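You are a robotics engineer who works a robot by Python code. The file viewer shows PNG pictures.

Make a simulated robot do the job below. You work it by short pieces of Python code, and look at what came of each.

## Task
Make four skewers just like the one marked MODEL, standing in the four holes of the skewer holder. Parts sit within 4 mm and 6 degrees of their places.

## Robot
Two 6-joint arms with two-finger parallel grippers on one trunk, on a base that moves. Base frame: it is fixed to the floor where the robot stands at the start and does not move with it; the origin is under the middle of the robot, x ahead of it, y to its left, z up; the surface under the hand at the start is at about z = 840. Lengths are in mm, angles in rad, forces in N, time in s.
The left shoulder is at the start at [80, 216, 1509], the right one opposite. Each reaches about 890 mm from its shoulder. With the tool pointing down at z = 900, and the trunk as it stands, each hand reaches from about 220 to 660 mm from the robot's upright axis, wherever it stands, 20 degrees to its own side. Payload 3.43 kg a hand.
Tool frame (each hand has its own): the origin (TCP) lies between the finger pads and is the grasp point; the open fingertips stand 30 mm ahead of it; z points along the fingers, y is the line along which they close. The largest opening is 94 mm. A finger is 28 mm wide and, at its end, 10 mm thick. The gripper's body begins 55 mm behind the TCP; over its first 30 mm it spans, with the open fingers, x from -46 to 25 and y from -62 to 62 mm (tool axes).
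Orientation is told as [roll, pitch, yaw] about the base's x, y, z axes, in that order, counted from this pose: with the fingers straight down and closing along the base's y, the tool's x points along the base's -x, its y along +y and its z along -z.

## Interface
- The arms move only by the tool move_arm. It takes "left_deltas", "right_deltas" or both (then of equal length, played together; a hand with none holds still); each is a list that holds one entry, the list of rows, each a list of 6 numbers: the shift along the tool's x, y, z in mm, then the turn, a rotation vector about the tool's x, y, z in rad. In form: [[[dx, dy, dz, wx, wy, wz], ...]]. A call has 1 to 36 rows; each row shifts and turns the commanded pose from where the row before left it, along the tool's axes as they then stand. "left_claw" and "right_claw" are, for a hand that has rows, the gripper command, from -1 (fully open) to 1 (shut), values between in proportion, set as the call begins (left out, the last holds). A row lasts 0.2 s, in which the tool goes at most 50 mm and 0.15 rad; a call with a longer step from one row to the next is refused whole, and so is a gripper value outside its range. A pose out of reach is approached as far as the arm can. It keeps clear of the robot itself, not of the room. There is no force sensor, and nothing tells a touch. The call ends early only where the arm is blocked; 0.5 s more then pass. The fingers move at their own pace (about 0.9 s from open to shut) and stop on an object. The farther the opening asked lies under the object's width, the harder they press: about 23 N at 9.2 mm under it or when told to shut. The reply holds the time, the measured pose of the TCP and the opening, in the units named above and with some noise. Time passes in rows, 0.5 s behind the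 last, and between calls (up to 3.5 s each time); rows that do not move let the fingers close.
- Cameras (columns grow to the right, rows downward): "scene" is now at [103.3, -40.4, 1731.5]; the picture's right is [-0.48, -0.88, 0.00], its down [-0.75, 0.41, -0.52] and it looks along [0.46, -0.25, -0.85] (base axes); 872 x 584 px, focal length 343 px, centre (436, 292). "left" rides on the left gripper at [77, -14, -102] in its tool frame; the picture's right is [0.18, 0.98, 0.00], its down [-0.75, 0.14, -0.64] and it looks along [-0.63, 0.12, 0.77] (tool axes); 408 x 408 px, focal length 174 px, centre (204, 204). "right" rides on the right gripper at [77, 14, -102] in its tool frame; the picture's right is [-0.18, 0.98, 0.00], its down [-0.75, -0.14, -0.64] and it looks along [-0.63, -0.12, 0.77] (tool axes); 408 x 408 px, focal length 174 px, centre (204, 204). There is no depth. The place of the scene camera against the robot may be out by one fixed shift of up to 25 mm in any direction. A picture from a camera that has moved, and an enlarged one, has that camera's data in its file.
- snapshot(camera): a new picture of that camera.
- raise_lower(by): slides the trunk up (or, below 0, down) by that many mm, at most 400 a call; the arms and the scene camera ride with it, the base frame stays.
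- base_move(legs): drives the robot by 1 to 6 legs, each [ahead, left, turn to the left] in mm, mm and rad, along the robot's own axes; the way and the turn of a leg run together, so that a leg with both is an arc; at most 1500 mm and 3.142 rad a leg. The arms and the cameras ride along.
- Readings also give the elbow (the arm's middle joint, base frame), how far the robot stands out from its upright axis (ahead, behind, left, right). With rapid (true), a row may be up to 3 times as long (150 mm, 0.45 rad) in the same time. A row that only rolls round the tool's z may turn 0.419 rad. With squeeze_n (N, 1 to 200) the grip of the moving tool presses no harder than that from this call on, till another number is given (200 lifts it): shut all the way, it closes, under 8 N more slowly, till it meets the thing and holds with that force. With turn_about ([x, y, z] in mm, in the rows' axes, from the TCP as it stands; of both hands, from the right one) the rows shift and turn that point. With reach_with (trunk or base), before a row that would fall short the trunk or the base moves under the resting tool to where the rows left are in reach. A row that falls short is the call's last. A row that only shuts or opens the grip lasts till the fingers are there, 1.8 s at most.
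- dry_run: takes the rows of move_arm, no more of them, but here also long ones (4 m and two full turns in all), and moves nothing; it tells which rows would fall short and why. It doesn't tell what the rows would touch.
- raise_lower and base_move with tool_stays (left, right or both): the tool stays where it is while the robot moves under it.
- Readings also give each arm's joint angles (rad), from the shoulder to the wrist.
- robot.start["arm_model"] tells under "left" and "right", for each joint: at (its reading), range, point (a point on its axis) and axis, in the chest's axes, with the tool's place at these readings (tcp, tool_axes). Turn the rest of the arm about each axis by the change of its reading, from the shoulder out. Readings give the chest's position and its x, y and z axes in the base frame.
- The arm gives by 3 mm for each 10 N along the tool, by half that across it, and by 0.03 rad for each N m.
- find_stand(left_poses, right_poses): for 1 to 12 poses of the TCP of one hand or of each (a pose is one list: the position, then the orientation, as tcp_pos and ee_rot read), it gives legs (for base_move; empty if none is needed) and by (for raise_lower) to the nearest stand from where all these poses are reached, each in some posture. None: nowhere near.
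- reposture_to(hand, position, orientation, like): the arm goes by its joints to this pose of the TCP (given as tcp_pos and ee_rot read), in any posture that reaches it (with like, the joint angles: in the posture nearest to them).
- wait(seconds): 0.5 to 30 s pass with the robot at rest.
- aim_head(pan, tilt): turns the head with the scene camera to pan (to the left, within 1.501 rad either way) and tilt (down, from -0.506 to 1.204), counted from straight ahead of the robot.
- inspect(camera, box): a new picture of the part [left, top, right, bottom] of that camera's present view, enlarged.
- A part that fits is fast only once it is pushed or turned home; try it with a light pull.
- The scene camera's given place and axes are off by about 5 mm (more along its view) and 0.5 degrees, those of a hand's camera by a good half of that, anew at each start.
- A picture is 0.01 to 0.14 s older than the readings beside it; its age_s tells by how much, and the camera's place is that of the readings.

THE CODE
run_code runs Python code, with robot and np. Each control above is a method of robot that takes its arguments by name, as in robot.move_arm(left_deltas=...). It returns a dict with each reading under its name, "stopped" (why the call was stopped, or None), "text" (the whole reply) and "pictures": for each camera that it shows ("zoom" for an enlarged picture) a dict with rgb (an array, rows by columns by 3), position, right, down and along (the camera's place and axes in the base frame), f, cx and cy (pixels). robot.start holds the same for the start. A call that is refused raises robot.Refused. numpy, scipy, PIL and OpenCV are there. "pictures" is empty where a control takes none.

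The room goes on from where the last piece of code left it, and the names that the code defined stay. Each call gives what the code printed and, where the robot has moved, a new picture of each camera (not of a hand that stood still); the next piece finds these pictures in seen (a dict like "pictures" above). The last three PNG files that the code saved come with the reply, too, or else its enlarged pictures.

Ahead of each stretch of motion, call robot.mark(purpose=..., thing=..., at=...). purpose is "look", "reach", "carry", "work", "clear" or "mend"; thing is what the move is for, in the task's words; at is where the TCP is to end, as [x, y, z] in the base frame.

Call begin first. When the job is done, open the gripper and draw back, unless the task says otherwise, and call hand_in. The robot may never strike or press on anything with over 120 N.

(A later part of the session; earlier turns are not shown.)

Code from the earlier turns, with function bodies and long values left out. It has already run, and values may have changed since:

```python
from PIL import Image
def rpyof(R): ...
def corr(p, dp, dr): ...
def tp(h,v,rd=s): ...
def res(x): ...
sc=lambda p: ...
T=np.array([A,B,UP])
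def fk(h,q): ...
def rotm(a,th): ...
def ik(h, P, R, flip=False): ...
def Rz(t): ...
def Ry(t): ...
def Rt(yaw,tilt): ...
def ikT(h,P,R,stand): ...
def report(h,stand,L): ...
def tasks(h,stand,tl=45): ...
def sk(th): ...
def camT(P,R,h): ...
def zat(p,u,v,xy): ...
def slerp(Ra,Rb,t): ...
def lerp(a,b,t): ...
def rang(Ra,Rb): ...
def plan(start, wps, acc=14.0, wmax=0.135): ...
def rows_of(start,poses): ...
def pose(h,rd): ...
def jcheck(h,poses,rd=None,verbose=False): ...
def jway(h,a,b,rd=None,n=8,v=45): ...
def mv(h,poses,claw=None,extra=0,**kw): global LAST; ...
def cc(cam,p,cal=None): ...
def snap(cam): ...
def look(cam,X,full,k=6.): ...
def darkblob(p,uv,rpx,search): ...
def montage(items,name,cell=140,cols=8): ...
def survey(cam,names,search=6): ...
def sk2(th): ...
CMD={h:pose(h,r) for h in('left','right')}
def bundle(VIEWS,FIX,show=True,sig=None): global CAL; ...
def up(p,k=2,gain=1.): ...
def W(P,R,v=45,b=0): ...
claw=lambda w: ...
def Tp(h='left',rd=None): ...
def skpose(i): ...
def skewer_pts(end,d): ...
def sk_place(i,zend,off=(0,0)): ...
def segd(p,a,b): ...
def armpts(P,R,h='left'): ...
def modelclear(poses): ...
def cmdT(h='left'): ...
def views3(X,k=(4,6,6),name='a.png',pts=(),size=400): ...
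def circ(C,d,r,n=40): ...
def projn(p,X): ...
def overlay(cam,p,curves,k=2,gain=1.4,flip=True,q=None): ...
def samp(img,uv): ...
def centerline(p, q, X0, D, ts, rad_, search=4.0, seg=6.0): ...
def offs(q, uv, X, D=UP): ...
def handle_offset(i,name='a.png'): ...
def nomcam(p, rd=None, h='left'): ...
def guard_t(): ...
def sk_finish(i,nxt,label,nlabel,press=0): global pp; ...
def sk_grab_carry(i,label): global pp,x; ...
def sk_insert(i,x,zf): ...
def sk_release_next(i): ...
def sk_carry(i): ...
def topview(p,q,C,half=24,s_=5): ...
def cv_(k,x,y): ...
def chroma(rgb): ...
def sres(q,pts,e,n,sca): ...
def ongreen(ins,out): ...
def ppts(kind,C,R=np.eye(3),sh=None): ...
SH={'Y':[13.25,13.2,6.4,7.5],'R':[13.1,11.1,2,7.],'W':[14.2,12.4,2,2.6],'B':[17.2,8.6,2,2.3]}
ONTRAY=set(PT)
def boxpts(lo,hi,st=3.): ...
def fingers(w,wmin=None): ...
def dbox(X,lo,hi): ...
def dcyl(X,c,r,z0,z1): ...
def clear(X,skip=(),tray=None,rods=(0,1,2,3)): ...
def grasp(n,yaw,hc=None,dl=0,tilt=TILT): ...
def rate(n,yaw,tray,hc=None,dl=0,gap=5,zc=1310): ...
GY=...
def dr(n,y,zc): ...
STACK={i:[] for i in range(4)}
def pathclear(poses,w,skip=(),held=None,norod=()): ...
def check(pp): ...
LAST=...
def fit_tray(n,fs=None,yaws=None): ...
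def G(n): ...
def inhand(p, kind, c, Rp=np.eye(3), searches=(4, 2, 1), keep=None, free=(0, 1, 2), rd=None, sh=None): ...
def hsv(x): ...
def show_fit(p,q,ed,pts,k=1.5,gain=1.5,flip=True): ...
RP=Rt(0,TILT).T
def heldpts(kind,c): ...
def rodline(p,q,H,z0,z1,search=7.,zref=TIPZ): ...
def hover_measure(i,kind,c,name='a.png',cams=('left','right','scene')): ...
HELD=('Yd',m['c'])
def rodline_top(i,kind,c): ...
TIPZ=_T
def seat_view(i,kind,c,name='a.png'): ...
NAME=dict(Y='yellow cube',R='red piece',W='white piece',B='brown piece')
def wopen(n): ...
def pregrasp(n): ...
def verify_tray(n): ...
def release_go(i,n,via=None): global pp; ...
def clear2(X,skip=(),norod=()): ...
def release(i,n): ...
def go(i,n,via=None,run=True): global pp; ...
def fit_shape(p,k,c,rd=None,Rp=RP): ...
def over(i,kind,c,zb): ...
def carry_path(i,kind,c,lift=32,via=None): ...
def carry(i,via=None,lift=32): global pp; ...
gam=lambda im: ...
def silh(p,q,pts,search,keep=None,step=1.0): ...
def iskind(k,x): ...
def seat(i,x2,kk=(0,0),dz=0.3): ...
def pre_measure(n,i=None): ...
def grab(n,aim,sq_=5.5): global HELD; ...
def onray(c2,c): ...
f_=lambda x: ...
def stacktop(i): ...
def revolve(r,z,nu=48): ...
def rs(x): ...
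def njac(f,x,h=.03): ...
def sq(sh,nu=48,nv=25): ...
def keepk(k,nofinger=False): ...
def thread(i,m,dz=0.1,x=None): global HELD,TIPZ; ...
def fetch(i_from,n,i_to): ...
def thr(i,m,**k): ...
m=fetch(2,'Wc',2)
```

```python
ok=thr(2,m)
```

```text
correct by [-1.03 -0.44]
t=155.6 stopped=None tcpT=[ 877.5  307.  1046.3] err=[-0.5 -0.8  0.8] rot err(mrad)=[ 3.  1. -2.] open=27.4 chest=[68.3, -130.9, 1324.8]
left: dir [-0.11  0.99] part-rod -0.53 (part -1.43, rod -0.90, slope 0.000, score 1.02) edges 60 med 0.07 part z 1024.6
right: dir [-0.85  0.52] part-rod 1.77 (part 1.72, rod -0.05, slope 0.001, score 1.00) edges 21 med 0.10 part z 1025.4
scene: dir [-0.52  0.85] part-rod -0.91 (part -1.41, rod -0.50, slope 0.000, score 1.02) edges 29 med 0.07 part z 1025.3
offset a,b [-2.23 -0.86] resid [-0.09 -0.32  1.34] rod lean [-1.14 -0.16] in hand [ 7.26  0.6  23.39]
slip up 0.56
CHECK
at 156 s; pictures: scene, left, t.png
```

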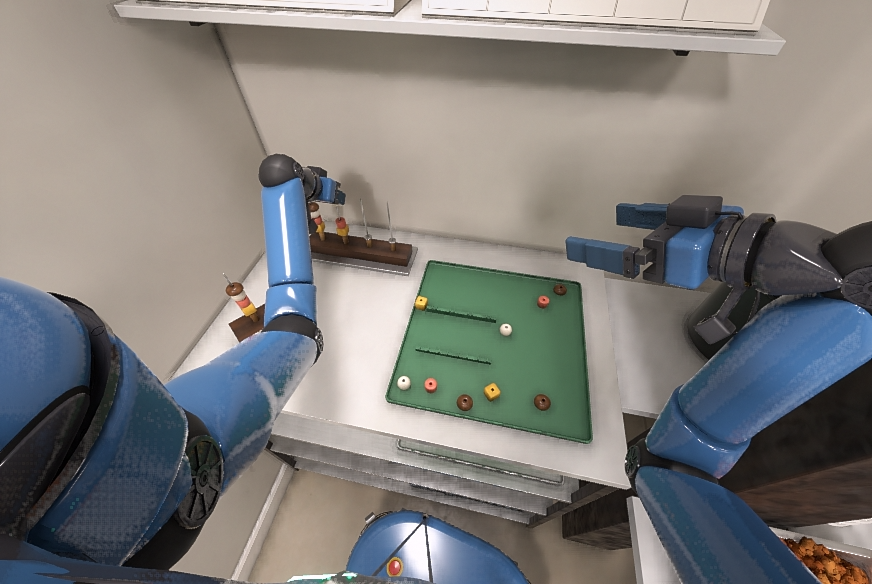

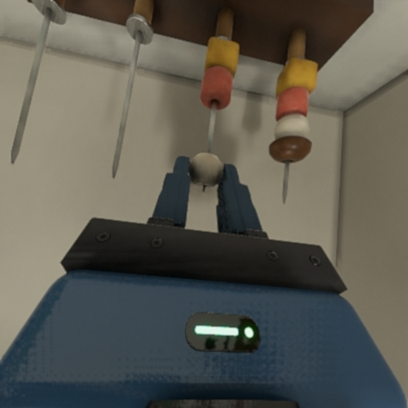

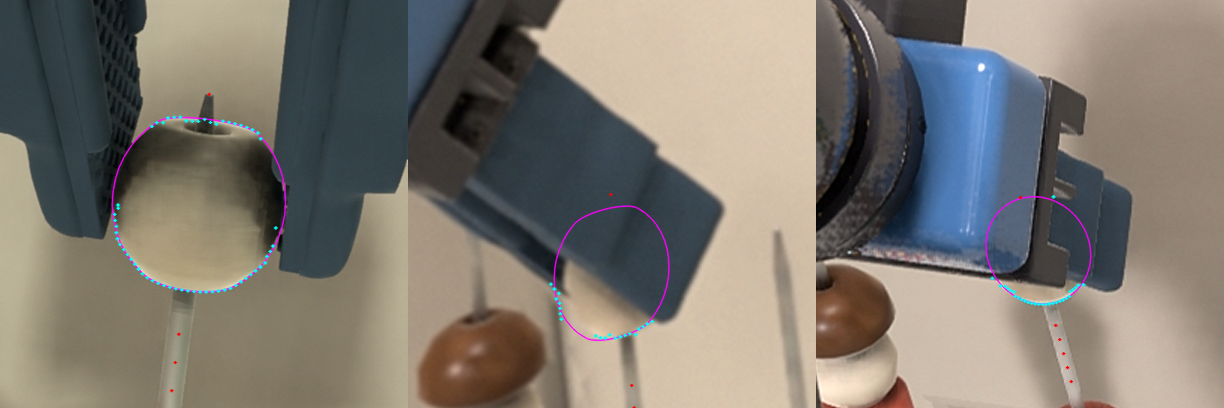

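```python
seat(2,[0.7,-0.45],(0,0),0.1);Image.open('a.png').resize((700,400)).save('a.png')
```

```text
t=156.9 stopped=None tcpT=[876.4 308.9 999. ] err=[-1.   0.7  0.6] rot err(mrad)=[ 3. -1. -2.] open=27.4 chest=[68.2, -131.0, 1324.8]
in hand [ 7.43  0.61 23.64] was [ 7.46  0.4  24.22]
at 157 s; pictures: scene, left, a.png
```

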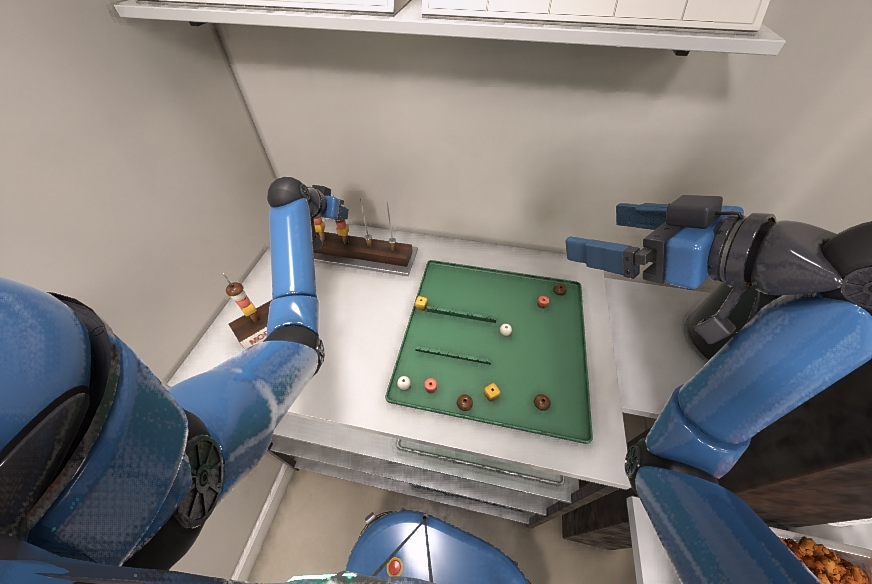

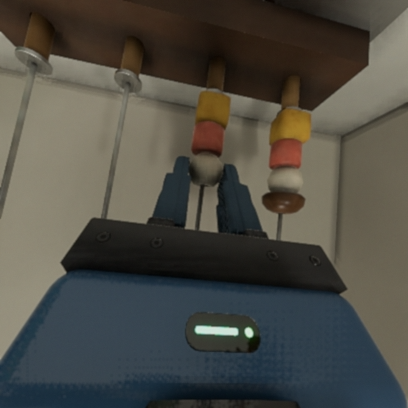

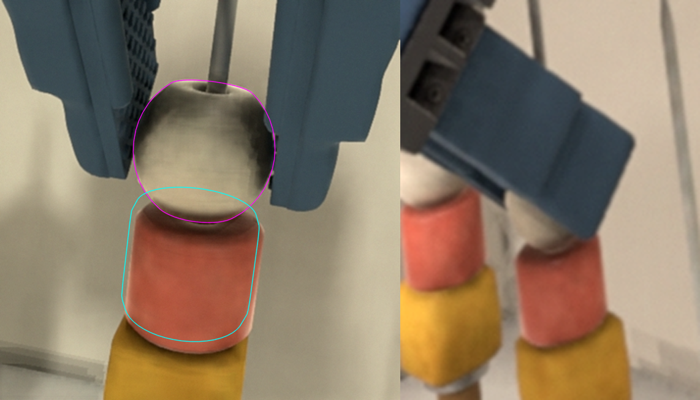

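```python
P0,R0_=cmdT();mv('left',plan(CMD['left'],[W(P0+[0,0,-1.8],R0_,4)]))
m=fetch(2,'Bb',2)
```

```text
t=157.6 stopped=None tcpT=[875.4 308.9 997.5] err=[-2.1  0.7  0.9] rot err(mrad)=[ 3. -1. -2.] open=27.4 chest=[67.8, -131.0, 1324.9]
t=158.4 stopped=None tcpT=[876.4 308.2 997.7] err=[-1.1  0.   1.1] rot err(mrad)=[ 3. -1. -2.] open=45.4 chest=[68.3, -130.9, 1324.8]
Bb seen at offset [-0.14  0.14]
  clearance per row [8, 9, 21, 35, 65, 85, 105, 83, 74, 71, 72, 78, 65, 55, 50, 46, 37, 30, 15, 9] model 117
  20 rows, min reach margin 111, min joint margin 20.6, max joint step 8
   every row is in reach
t=162.8 stopped=None tcpT=[ 533.  -247.8  902.5] err=[-2.   0.2  1.7] rot err(mrad)=[ 2. -2. -3.] open=45.4 chest=[68.1, -131.0, 1324.8]
Bb: aim offset by reading fw 1.9 left 0.3 up -1.7; by camera fw 2.2 left 1.2 up -0.3; edges 95 med 0.14
  aim offset [ 2.24  0.61 -0.22]
t=163.9 stopped=None tcpT=[ 534.3 -246.8  878.6] err=[-0.2  0.6  0.8] rot err(mrad)=[ 2. -2. -0.] open=45.4 chest=[68.1, -131.0, 1324.8]
t=164.7 stopped=None tcpT=[ 532.4 -246.9  877.2] err=[-2.2  0.5 -0.6] rot err(mrad)=[ 2. -2. -0.] open=32.1 chest=[68.0, -131.0, 1324.8]
planned [ 9.19 -0.   25.19] in hand [ 6.92  0.8  27.34] edges 70 med 0.09
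  clearance per row [39, 50, 42, 41, 49, 61, 73, 91, 95, 97, 109, 122, 97, 80, 57, 39, 27, 8, 7, 13] model 148
  20 rows, min reach margin 125, min joint margin 19.7, max joint step 7
   every row is in reach
t=169.2 stopped=None tcpT=[ 877.3  309.  1081.5] err=[-0.7  0.7  0.4] rot err(mrad)=[-1.  1. -2.] open=32.0 chest=[68.1, -131.0, 1324.8]
left: dir [-0.1  1. ] part-rod 0.37 (part 0.17, rod -0.20, slope -0.003, score 1.02) edges 55 med 0.03 part z 1056.6
right: dir [-0.85  0.52] part-rod -1.98 (part -1.73, rod 0.25, slope 0.000, score 1.01) edges 27 med 0.08 part z 1058.8
scene: dir [-0.52  0.85] part-rod -0.59 (part -0.84, rod -0.25, slope 0.000, score 1.02) edges 39 med 0.04 part z 1057.7
offset a,b [2.65 0.64] resid [ 0.02  0.06 -0.24] rod lean [-2.36 -3.15] in hand [ 6.97  0.7  28.28]
at 169 s; pictures: scene, left, s.png
```

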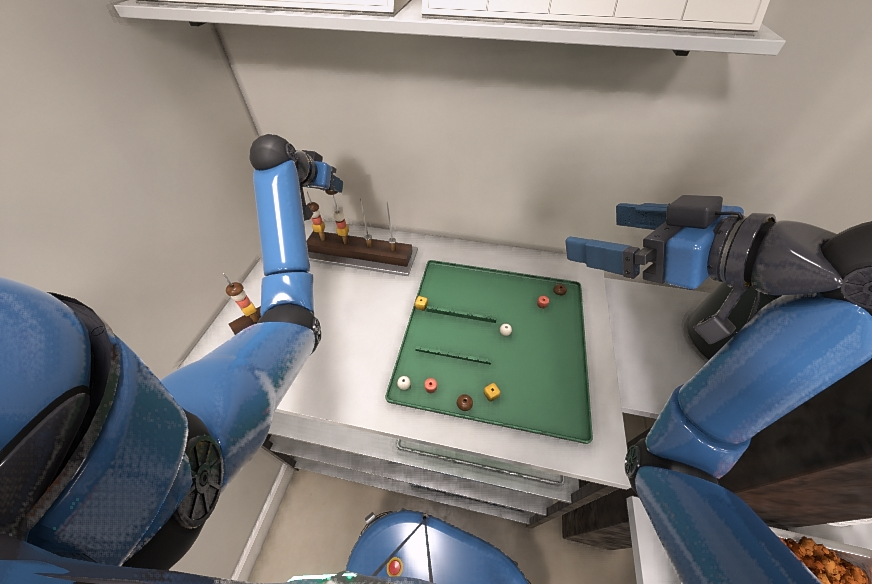

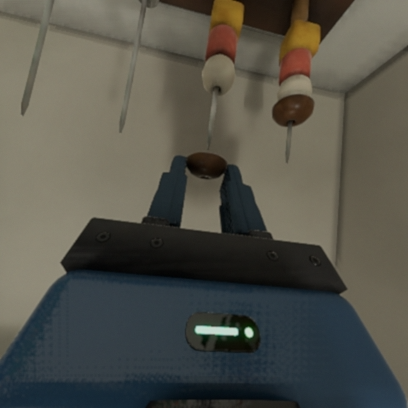

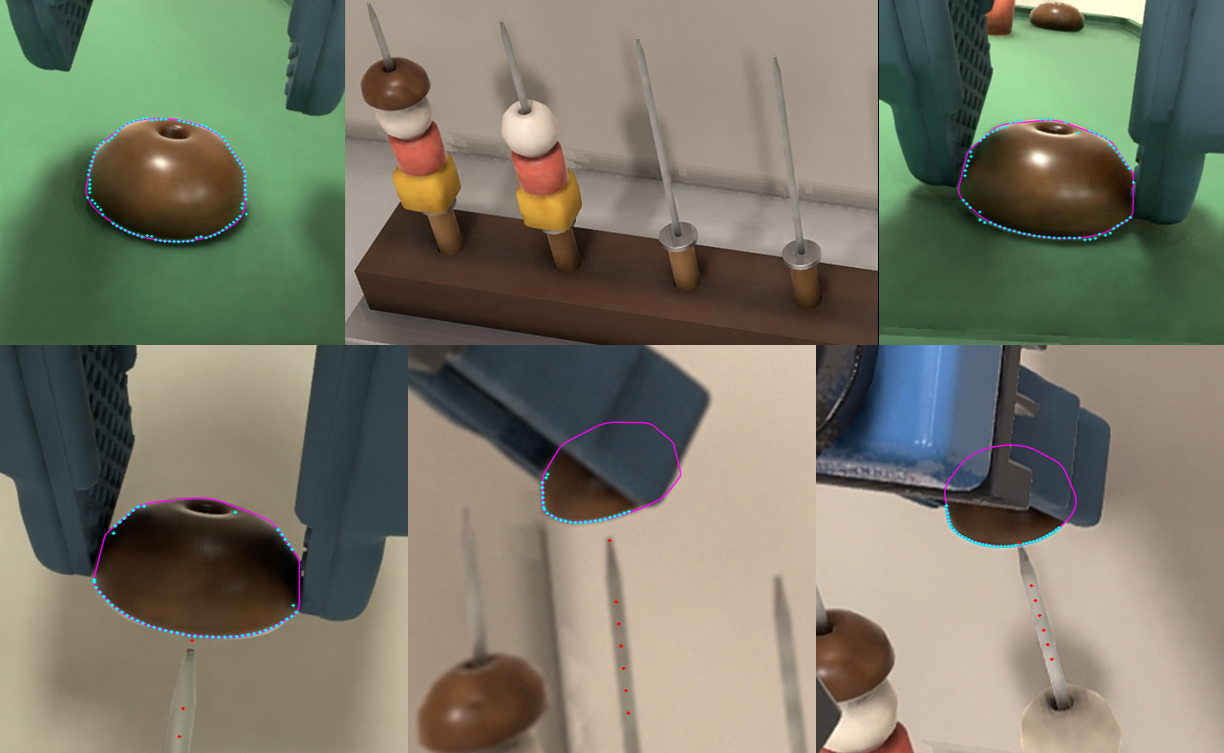

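```python
ok=thr(2,m,dz=-0.3)
```

```text
correct by [-1.96 -0.09]
t=170.7 stopped=None tcpT=[ 875.4  309.9 1053.1] err=[-0.5  1.7 -0.7] rot err(mrad)=[-1.  1.  0.] open=32.0 chest=[68.3, -130.9, 1324.8]
left: dir [-0.09  1.  ] part-rod 2.01 (part 1.16, rod -0.85, slope -0.019, score 0.97) edges 57 med 0.05 part z 1028.0
right: dir [-0.85  0.52] part-rod 0.23 (part 0.53, rod 0.30, slope 0.000, score 1.00) edges 28 med 0.09 part z 1030.0
scene: dir [-0.52  0.85] part-rod 1.15 (part 1.00, rod -0.15, slope 0.000, score 0.80) edges 36 med 0.05 part z 1028.7
offset a,b [1.06 2.11] resid [-0.01 -0.03  0.1 ] rod lean [-14.87 -19.84] in hand [ 6.95  0.57 28.48]
slip up -0.08
CHECK
at 171 s; pictures: scene, left, t.png
```

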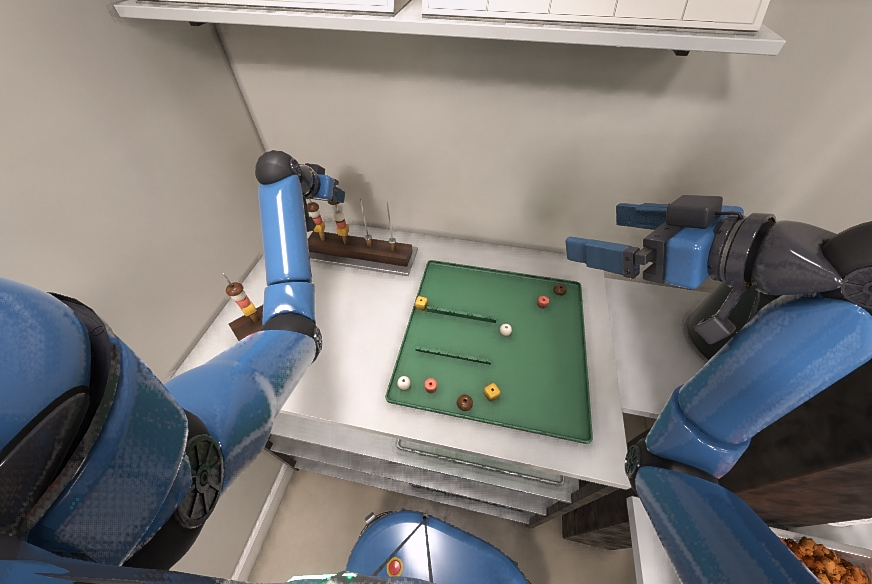

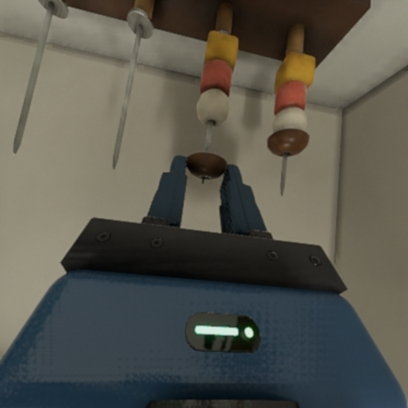

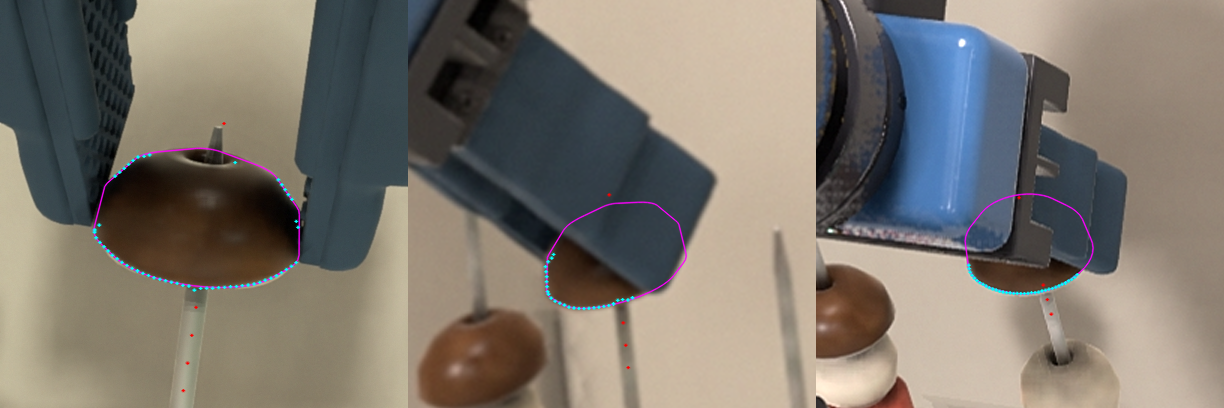

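```python
seat(2,[0.6,1.4],(0,0),-0.3);Image.open('a.png').resize((700,400)).save('a.png')
```

```text
t=171.8 stopped=None tcpT=[ 875.8  306.5 1020.3] err=[ 0.3 -0.5 -0.2] rot err(mrad)=[-1.  1.  0.] open=32.0 chest=[68.1, -130.9, 1324.8]
in hand [ 7.37  0.94 28.15] was [ 7.94  0.4  26.48]
at 172 s; pictures: scene, left, a.png
```

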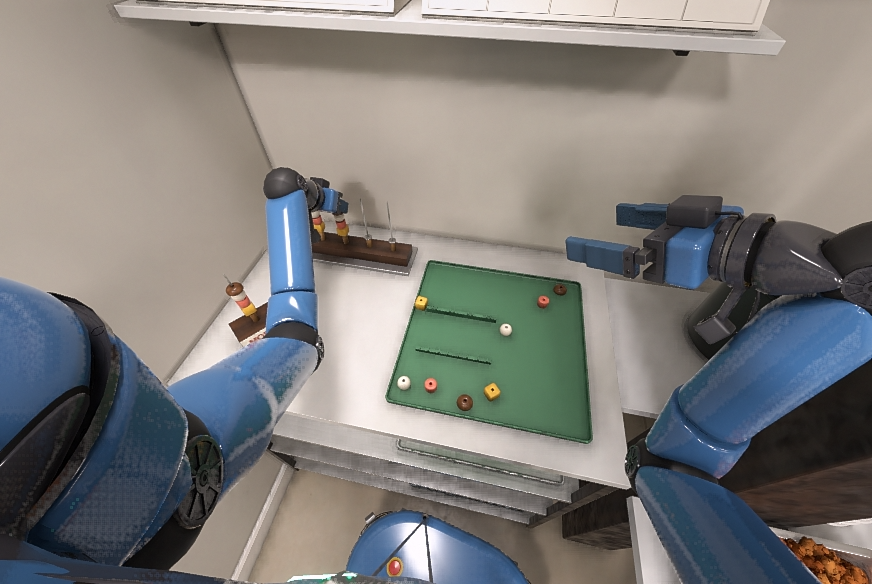

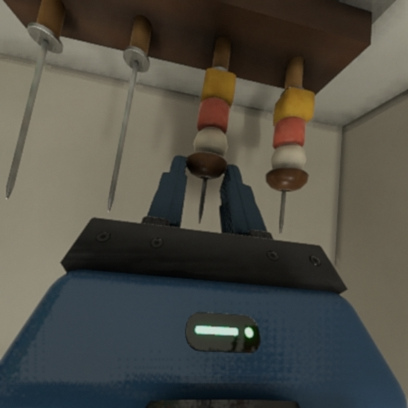

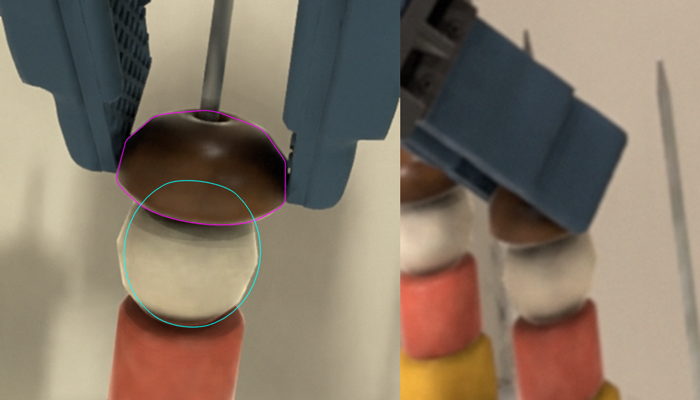

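```python
HOFF=np.array([-1.0,-0.8,0])
m=fetch(2,'Ya',1)
```

```text
t=172.6 stopped=None tcpT=[ 875.   307.2 1019.8] err=[-0.4  0.1 -0.7] rot err(mrad)=[-1.  1.  0.] open=45.3 chest=[68.3, -130.9, 1324.8]
Ya seen at offset [-0.6   0.25]
  clearance per row [3, 10, 25, 41, 75, 99, 113, 95, 92, 86, 76, 68, 59, 40, 32, 16, 11] model 126
  17 rows, min reach margin 121, min joint margin 14.8, max joint step 7
   every row is in reach
t=176.5 stopped=None tcpT=[ 534.2 -136.5  910.5] err=[-1.5  0.8  0.3] rot err(mrad)=[ 1.  5. -2.] open=37.2 chest=[68.1, -131.0, 1324.8]
Ya: aim offset by reading fw 1.8 left 0.7 up -0.2; by camera fw -0.2 left 1.0 up 0.7; edges 112 med 0.11
  aim offset [ 1.58 -0.11 -0.01]
t=177.9 stopped=None tcpT=[ 532.7 -136.6  881. ] err=[-1.9  0.9  0.7] rot err(mrad)=[-0.  4. -2.] open=37.2 chest=[68.1, -131.0, 1324.8]
t=179.4 stopped=None tcpT=[ 532.6 -136.9  881.5] err=[-2.   0.6  1.2] rot err(mrad)=[ 0.  3. -0.] open=24.4 chest=[67.9, -130.8, 1324.9]
planned [ 7.49 -0.   23.49] in hand [ 8.81  0.63 22.57] edges 92 med 0.14
  clearance per row [26, 32, 42, 44, 56, 73, 94, 93, 106, 123, 91, 62, 42, 30, 11, 5, 5] model 191
  17 rows, min reach margin 147, min joint margin 17.0, max joint step 6
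   every row is in reach
t=183.3 stopped=None tcpT=[ 877.8  238.6 1085. ] err=[-0.6  0.7  0.3] rot err(mrad)=[-1. -2. -4.] open=24.4 chest=[68.2, -131.0, 1324.8]
left: dir [-0.1  1. ] part-rod 0.69 (part 0.99, rod 0.30, slope 0.000, score 0.99) edges 64 med 0.05 part z 1062.7
right: dir [-0.82  0.57] part-rod 0.31 (part 0.26, rod -0.05, slope 0.000, score 1.00) edges 37 med 0.13 part z 1062.6
scene: dir [-0.45  0.89] part-rod 0.63 (part 0.23, rod -0.40, slope 0.000, score 1.01) edges 42 med 0.07 part z 1063.1
offset a,b [0.1  0.71] resid [ 0.    0.01 -0.04] rod lean [-0.  0.] in hand [ 9.36  1.24 22.21]
at 183 s; pictures: scene, left, s.png
```

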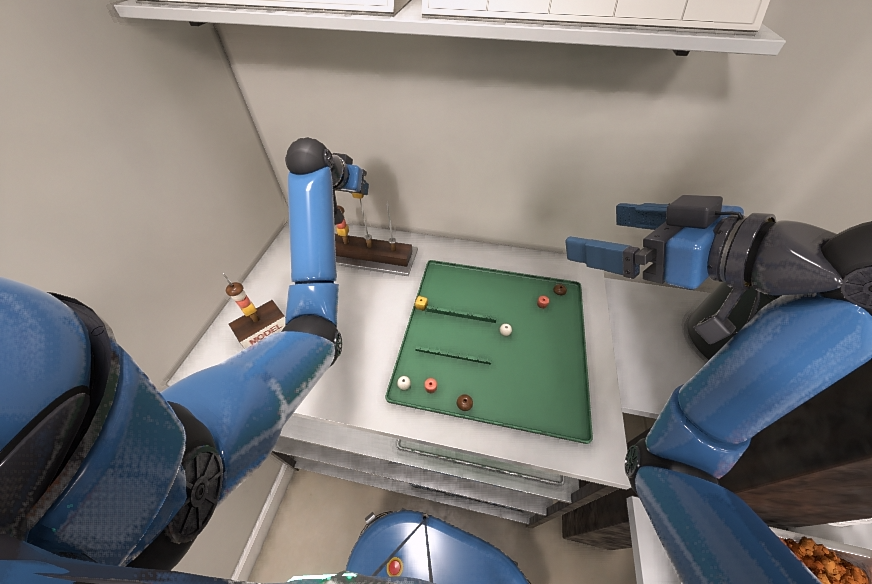

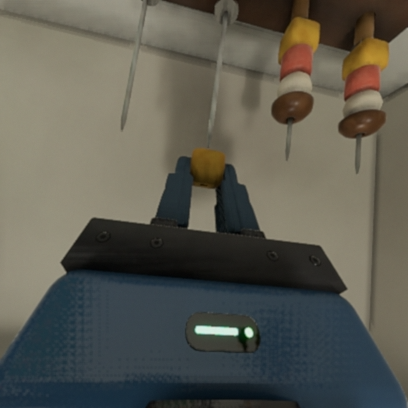

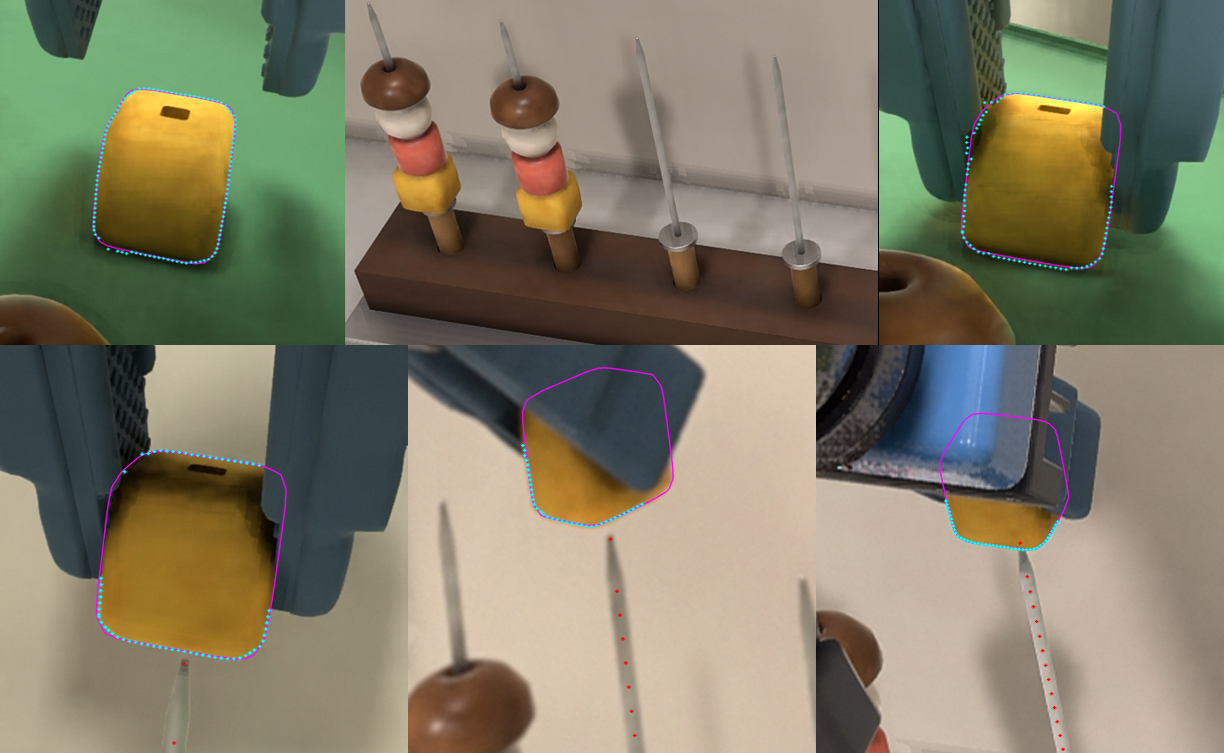

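```python
ETYP=np.array([-0.9,0.3])
def thread(i,m,dz=0.1,x=None):
    global HELD,TIPZ
    n,c=HELD;k=n[0];c=(.7*onray(m['c'],c)+.3*m['c'])*[1,0,1]+[0,.4,0];HELD=(n,c)
    err=(T@(pose('left',LAST)[0]-CMD['left'][0]))[:2];x=(m['x'] if x is None else np.array(x))-.4*(err-ETYP);print('correct by',-x);assert np.linalg.norm(x)<4.5
    P0,R0_=cmdT();Ph=P0-[x[0],x[1],0];z1=over(i,k,c,TIPZ-min(2*SH[k][1]+(4 if k=='B' else 7),31))[0][2]
    r=mv('left',plan(CMD['left'],[W(Ph+[0,0,-2.],R0_,4,1.5),W(Ph+[0,0,-16],R0_,5,0),W(np.r_[Ph[:2],z1],R0_,10)]))
    Pm,Rm=pose('left',LAST);_T=TIPZ;TIPZ=(Pm+Rm@c)[2]-SH[k][1]+(5 if k=='B' else 2)
    try: m2=hover_measure(i,k,c,'t.png')
    finally: TIPZ=_T
    dc=onray(m2['c'],c)-onray(m['c'],c);x2=m2.get('x');vert=(RP.T@dc)[2];print('slip up',round(vert,2))
    if x2 is None and m2['rows'] and m2['rows'][0][0]=='left': x2=np.array([0,m2['rows'][0][2]])
    if x2 is None or np.abs(x2).max()>1.8 or abs(vert)>1.5: print('CHECK');return False
    seat(i,np.clip(x2,-1,1),(0,0),dz);return True
ok=thr(1,m,dz=0)
```

```text
correct by [ 0.02 -0.55]
t=185.6 stopped=None tcpT=[ 876.8  237.3 1047.5] err=[-1.7  0.   0.7] rot err(mrad)=[-1. -2. -4.] open=24.4 chest=[68.2, -131.0, 1324.8]
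left: dir [-0.1   0.99] part-rod -0.57 (part -0.42, rod 0.15, slope 0.000, score 1.01) edges 64 med 0.09 part z 1025.2
right: dir [-0.82  0.57] part-rod -0.72 (part -1.02, rod -0.30, slope -0.003, score 1.00) edges 39 med 0.10 part z 1026.5
scene: dir [-0.45  0.89] part-rod -0.90 (part -1.15, rod -0.25, slope 0.002, score 1.01) edges 37 med 0.03 part z 1027.2
offset a,b [ 0.55 -0.53] resid [-0.01 -0.04  0.18] rod lean [3.27 0.55] in hand [ 9.33  0.95 22.16]
slip up 0.04
t=187.3 stopped=None tcpT=[877.2 237.7 953.1] err=[-0.8 -0.   1.3] rot err(mrad)=[-1. -2. -4.] open=24.4 chest=[68.1, -131.0, 1324.8]
in hand [ 9.37  0.59 22.42] was [ 8.88  0.4  23.09]
at 187 s; pictures: scene, left, u.png
```

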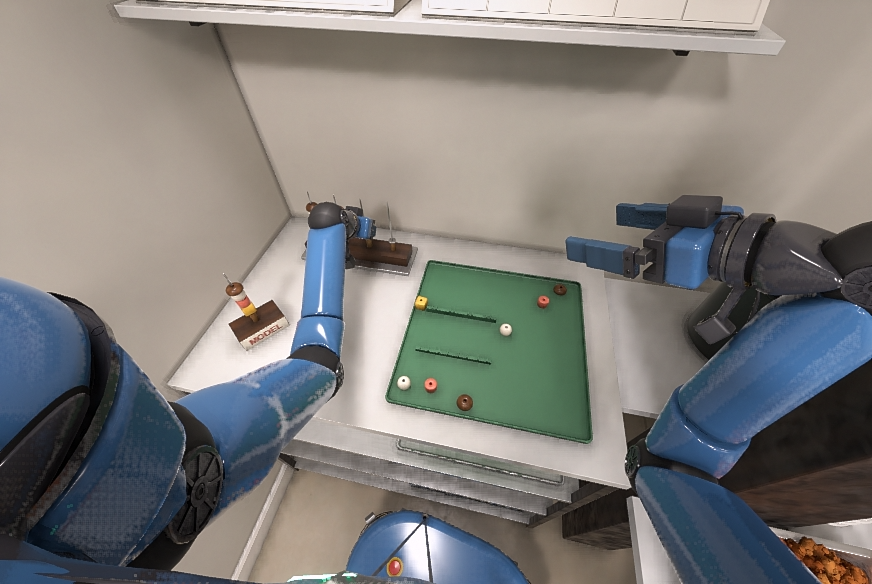

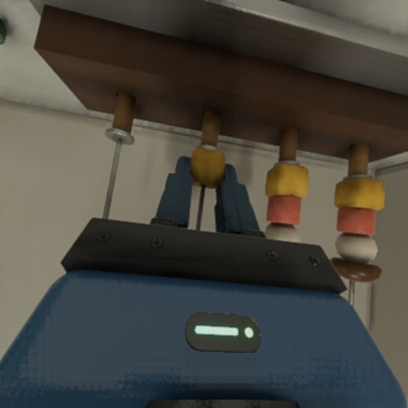

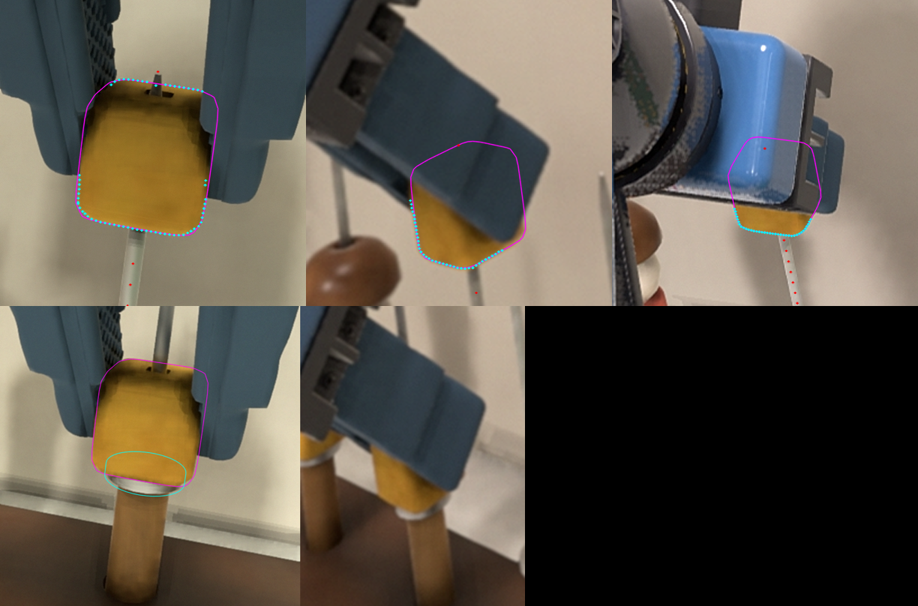

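```python
GY['Ra']=3;print(rate('Ra',GY['Ra'],ONTRAY,zc=1325))
m=fetch(1,'Ra',1)
```

```text
Ra yaw     3 fing  11.3 body  48.5 reach  327 lim  17 q [-30. -26. 130. -31. -71.  45.] elb [130. 179. 983.]
t=188.1 stopped=None tcpT=[877.3 237.9 953.6] err=[-0.7  0.1  1.8] rot err(mrad)=[-1. -2. -4.] open=37.4 chest=[68.2, -130.9, 1324.8]
Ra seen at offset [-0.3   0.08]
  clearance per row [4, 4, 21, 52, 87, 77, 60, 63, 54, 47, 44, 31, 16, 9] model 158
  14 rows, min reach margin 116, min joint margin 9.8, max joint step 10
   every row is in reach
t=191.2 stopped=None tcpT=[519.8 -17.3 908.5] err=[-0.1  0.4  2.3] rot err(mrad)=[-1. -1. -3.] open=37.4 chest=[68.1, -130.9, 1324.8]
Ra: aim offset by reading fw 0.0 left -0.3 up -2.3; by camera fw 0.2 left -0.1 up -0.4; edges 97 med 0.13
  aim offset [ 0.09 -0.15 -0.32]
t=192.5 stopped=None tcpT=[515.9 -17.3 878.8] err=[-1.3  0.7 -0.2] rot err(mrad)=[-1. -1. -3.] open=37.4 chest=[68.0, -130.9, 1324.8]
t=193.7 stopped=None tcpT=[516.1 -18.1 879.9] err=[-1.1 -0.2  0.9] rot err(mrad)=[-1. -1. -3.] open=24.4 chest=[67.8, -130.9, 1324.9]
planned [ 8.2  0.  24.2] in hand [ 8.84  0.71 24.28] edges 79 med 0.07
  clearance per row [18, 20, 32, 50, 66, 92, 98, 115, 113, 79, 48, 31, 15, 5, 5] model 191
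  15 rows, min reach margin 147, min joint margin 11.0, max joint step 10
   every row is in reach
t=197.2 stopped=None tcpT=[ 879.   237.5 1084.7] err=[ 1.  -0.3  1.1] rot err(mrad)=[-1. -2.  4.] open=24.4 chest=[68.1, -131.0, 1324.8]
left: dir [-0.11  0.99] part-rod -1.04 (part -1.04, rod -0.00, slope -0.002, score 0.98) edges 54 med 0.10 part z 1061.3
right: dir [-0.82  0.57] part-rod -2.78 (part -2.78, rod -0.00, slope 0.002, score 1.01) edges 30 med 0.13 part z 1062.4
scene: dir [-0.45  0.89] part-rod -1.93 (part -2.28, rod -0.35, slope 0.000, score 1.01) edges 36 med 0.07 part z 1062.1
offset a,b [ 2.89 -0.72] resid [ 0.    0.   -0.01] rod lean [-4.21 -2.46] in hand [ 8.31  0.56 24.88]
at 197 s; pictures: scene, left, s.png
```

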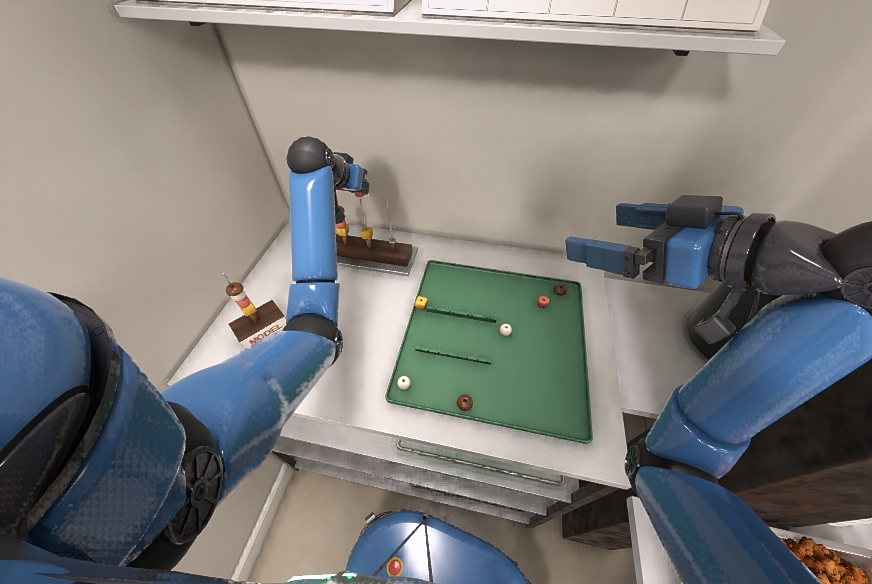

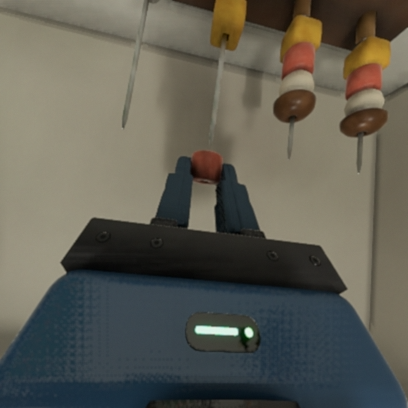

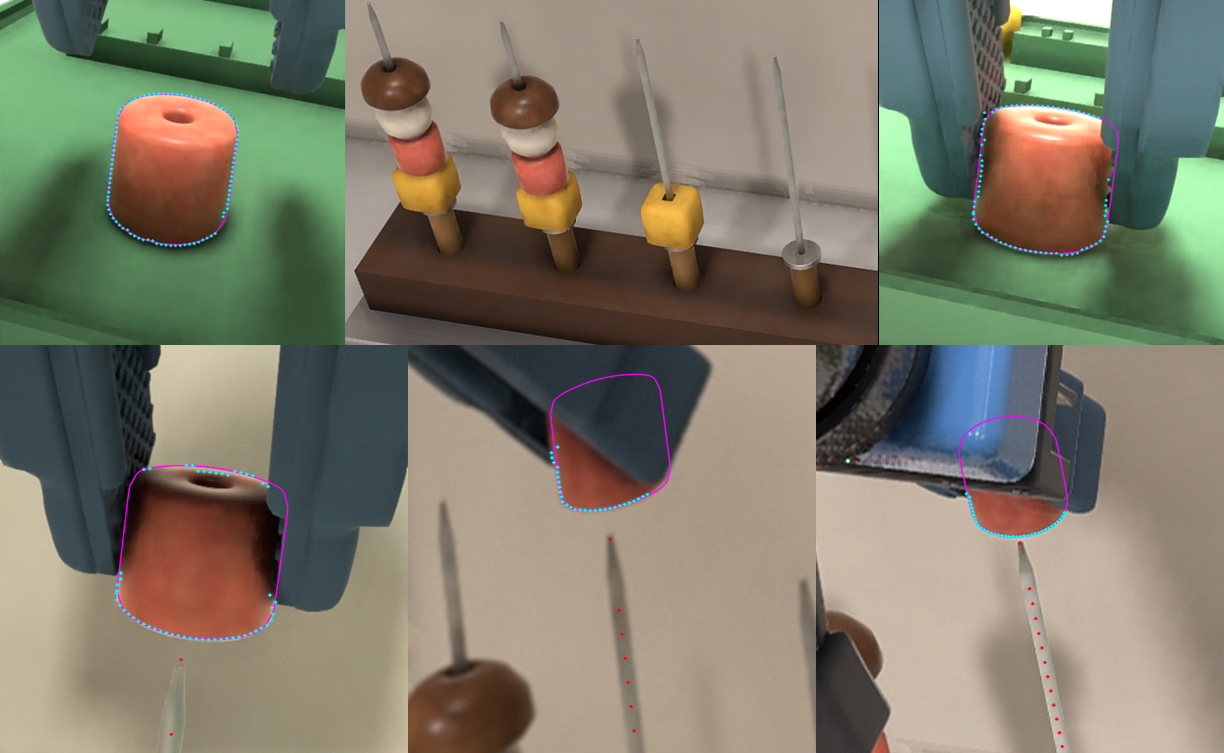

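```python
ok=thr(1,m,dz=-0.3)
```

```text
correct by [-2.12  0.47]
t=199.1 stopped=None tcpT=[ 875.6  238.2 1046.6] err=[-0.3 -0.1 -0.5] rot err(mrad)=[-1. -2.  4.] open=24.4 chest=[68.1, -131.0, 1324.8]
left: dir [-0.1   0.99] part-rod 0.32 (part -0.33, rod -0.65, slope 0.000, score 1.02) edges 56 med 0.12 part z 1023.0
right: dir [-0.82  0.57] part-rod 0.26 (part 0.16, rod -0.10, slope 0.001, score 1.01) edges 30 med 0.10 part z 1025.2
scene: dir [-0.45  0.89] part-rod 0.51 (part -0.14, rod -0.65, slope -0.005, score 1.01) edges 29 med 0.08 part z 1024.9
offset a,b [-0.13  0.32] resid [ 0.01  0.03 -0.16] rod lean [-0.25 -0.36] in hand [ 8.44  0.26 25.02]
slip up -0.18
t=200.7 stopped=None tcpT=[875.7 239.2 977.5] err=[-0.3  1.1  1.3] rot err(mrad)=[ 0. -5.  3.] open=24.4 chest=[66.5, -131.5, 1325.3]
in hand [ 9.3   0.25 23.73] was [ 8.53  0.4  24.46]
at 201 s; pictures: scene, left, u.png
```

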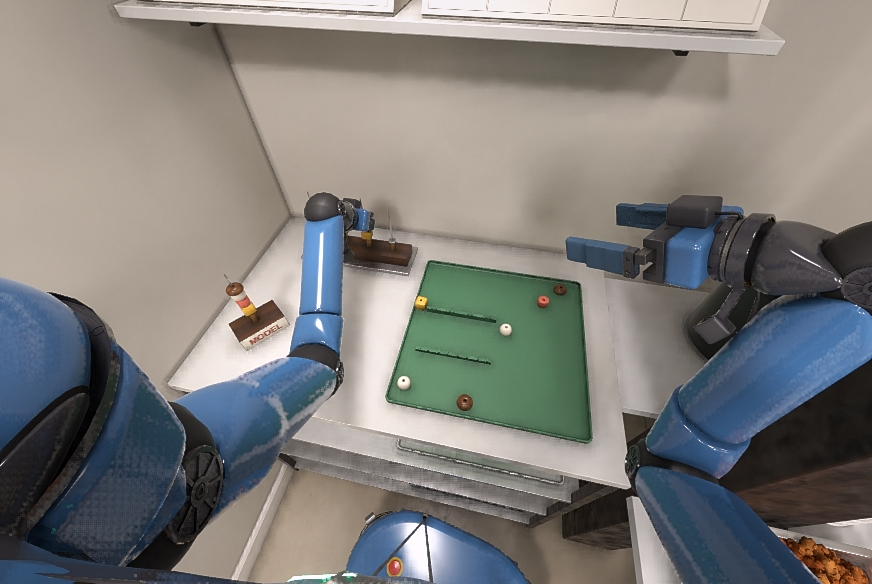

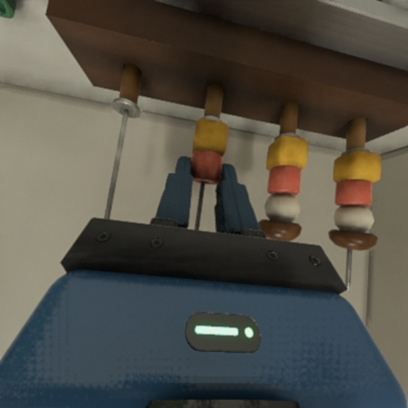

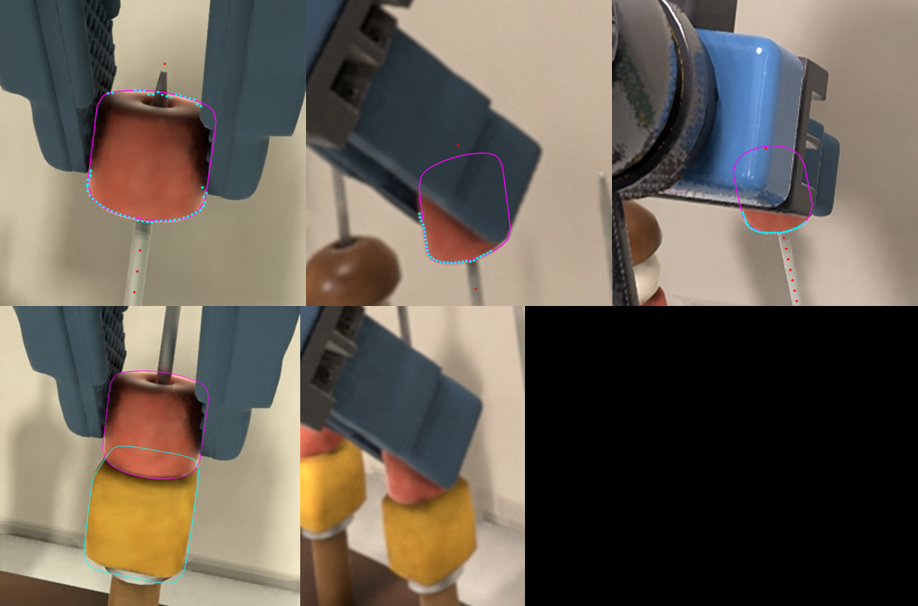

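```python
def release(i,n):
    h=HELD[0];P0,R0_=cmdT();w=max(wopen(h),wopen(n)) if n else wopen(h)
    robot.mark(purpose='clear',thing=NAME[h[0]],at=(T.T@(P0+[-46,0,14])).tolist())
    pressed=LAST['chest position'][0]<67.6
    r=mv('left',[W(P0+[0,0,1.2],R0_)[:2]] if pressed else [],claw(w),extra=3 if pressed else 1);STACK[i].append(h);assert r['left_opening']>w-2
print(rate('Wa',GY['Wa'],ONTRAY,zc=1325))
m=fetch(1,'Wa',1)
```

```text
Wa yaw     0 fing   7.7 body  42.7 reach  173 lim  45 q [-29.  10.  96. -28. -70.  40.] elb [301.  37. 974.]
t=201.8 stopped=None tcpT=[875.9 240.2 976.3] err=[-0.1  2.2 -1.1] rot err(mrad)=[-3.  3.  2.] open=39.4 chest=[67.0, -131.5, 1325.2]
Wa seen at offset [-0.4   0.25]
  clearance per row [6, 10, 24, 35, 57, 73, 72, 62, 55, 54, 47, 37, 30, 15, 9] model 165
  15 rows, min reach margin 126, min joint margin 36.9, max joint step 6
   every row is in reach
t=205.2 stopped=None tcpT=[ 693.1 -160.   909.1] err=[-0.4  2.   1.4] rot err(mrad)=[ 0.  0. -2.] open=39.4 chest=[67.0, -131.5, 1325.2]
Wa: aim offset by reading fw 0.4 left -2.0 up -1.4; by camera fw -1.0 left -2.8 up -0.2; edges 86 med 0.11
  aim offset [-0.07 -2.71 -0.65]
t=206.6 stopped=None tcpT=[ 689.  -164.   878.6] err=[-1.7  0.6 -0.1] rot err(mrad)=[ 0.  0. -2.] open=39.4 chest=[66.9, -131.5, 1325.2]
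t=207.3 stopped=None tcpT=[ 689.2 -164.   878.3] err=[-1.5  0.6 -0.4] rot err(mrad)=[ 0.  0. -2.] open=28.2 chest=[67.0, -131.5, 1325.2]
planned [ 7.67  0.   23.67] in hand [ 7.05  0.1  22.38] edges 84 med 0.11
  clearance per row [13, 25, 27, 44, 62, 81, 94, 112, 82, 52, 39, 27, 16, 5, 5] model 191
  15 rows, min reach margin 147, min joint margin 26.7, max joint step 6
   every row is in reach
t=210.8 stopped=None tcpT=[ 878.8  238.7 1081. ] err=[ 1.1  0.9 -0.9] rot err(mrad)=[ 0.  0. -2.] open=28.2 chest=[67.0, -131.4, 1325.2]
left: dir [-0.1  1. ] part-rod -0.13 (part 0.32, rod 0.45, slope 0.000, score 1.00) edges 63 med 0.06 part z 1059.1
right: dir [-0.82  0.57] part-rod -1.72 (part -1.77, rod -0.05, slope 0.003, score 1.01) edges 21 med 0.25 part z 1061.6
scene: dir [-0.45  0.89] part-rod -1.05 (part -1.40, rod -0.35, slope 0.001, score 1.01) edges 35 med 0.14 part z 1059.9
offset a,b [2.18 0.07] resid [-0.01 -0.03  0.14] rod lean [-3.83 -0.4 ] in hand [ 6.1   0.89 24.91]
at 211 s; pictures: scene, left, s.png
```

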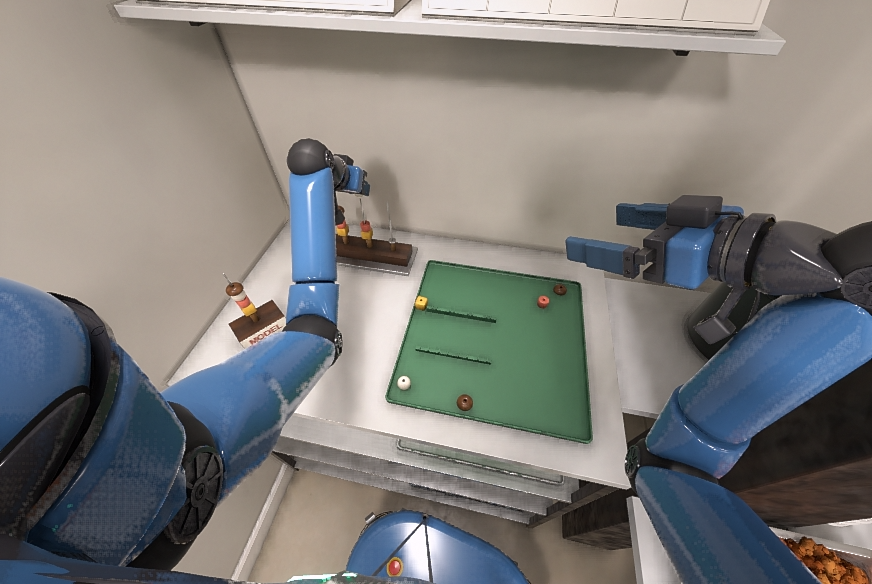

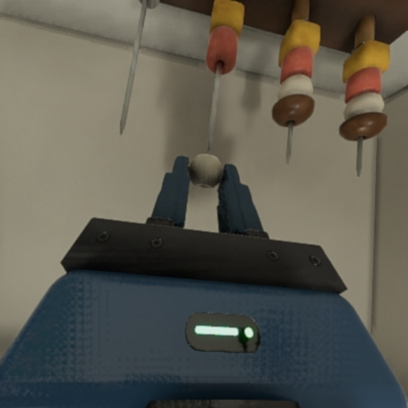

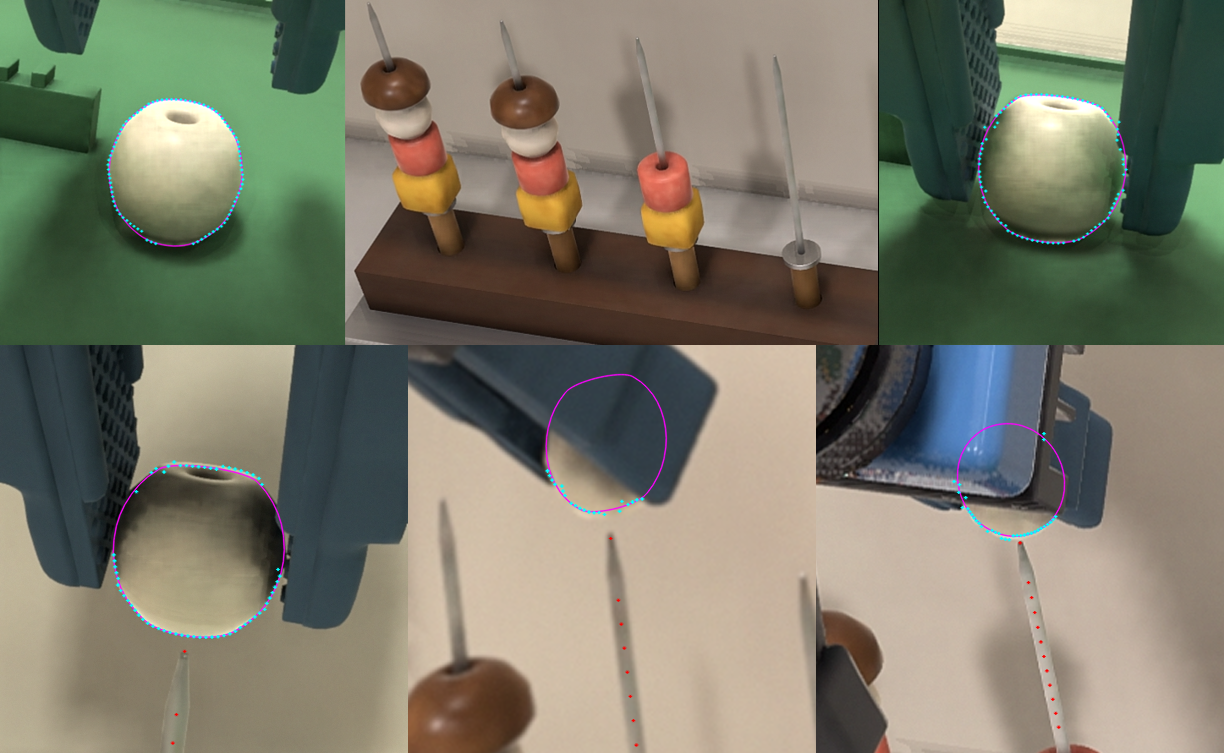

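```python
CH0=LAST['chest position'][0]
def release(i,n):
    h=HELD[0];P0,R0_=cmdT();w=max(wopen(h),wopen(n)) if n else wopen(h)
    robot.mark(purpose='clear',thing=NAME[h[0]],at=(T.T@(P0+[-46,0,14])).tolist())
    pressed=LAST['chest position'][0]<CH0-.6
    r=mv('left',[W(P0+[0,0,1.2],R0_)[:2]] if pressed else [],claw(w),extra=3 if pressed else 1);STACK[i].append(h);assert r['left_opening']>w-2
ok=thr(1,m,dz=-0.6)
```

```text
correct by [-1.36  0.15]
t=212.6 stopped=None tcpT=[ 876.8  238.7 1043.5] err=[ 0.5  0.7 -1.1] rot err(mrad)=[ 0.  0. -2.] open=28.2 chest=[66.2, -130.6, 1325.2]
left: dir [-0.1  1. ] part-rod 0.35 (part 0.40, rod 0.05, slope 0.002, score 0.99) edges 61 med 0.05 part z 1021.3
right: dir [-0.82  0.57] part-rod -0.75 (part -0.80, rod -0.05, slope 0.002, score 1.01) edges 22 med 0.21 part z 1023.1
scene: dir [-0.45  0.89] part-rod 0.90 (part 0.20, rod -0.70, slope -0.006, score 1.01) edges 30 med 0.11 part z 1021.7
offset a,b [1.04 0.51] resid [ 0.06  0.19 -0.91] rod lean [0.49 1.56] in hand [ 6.37  0.75 25.03]
slip up -0.29
t=213.7 stopped=None tcpT=[877.1 239.  997. ] err=[1.6 1.4 0.1] rot err(mrad)=[ 0.  0. -2.] open=28.2 chest=[66.1, -130.6, 1325.3]
in hand [ 5.9   0.59 24.87] was [ 6.83  0.4  23.6 ]
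at 214 s; pictures: scene, left, u.png
```

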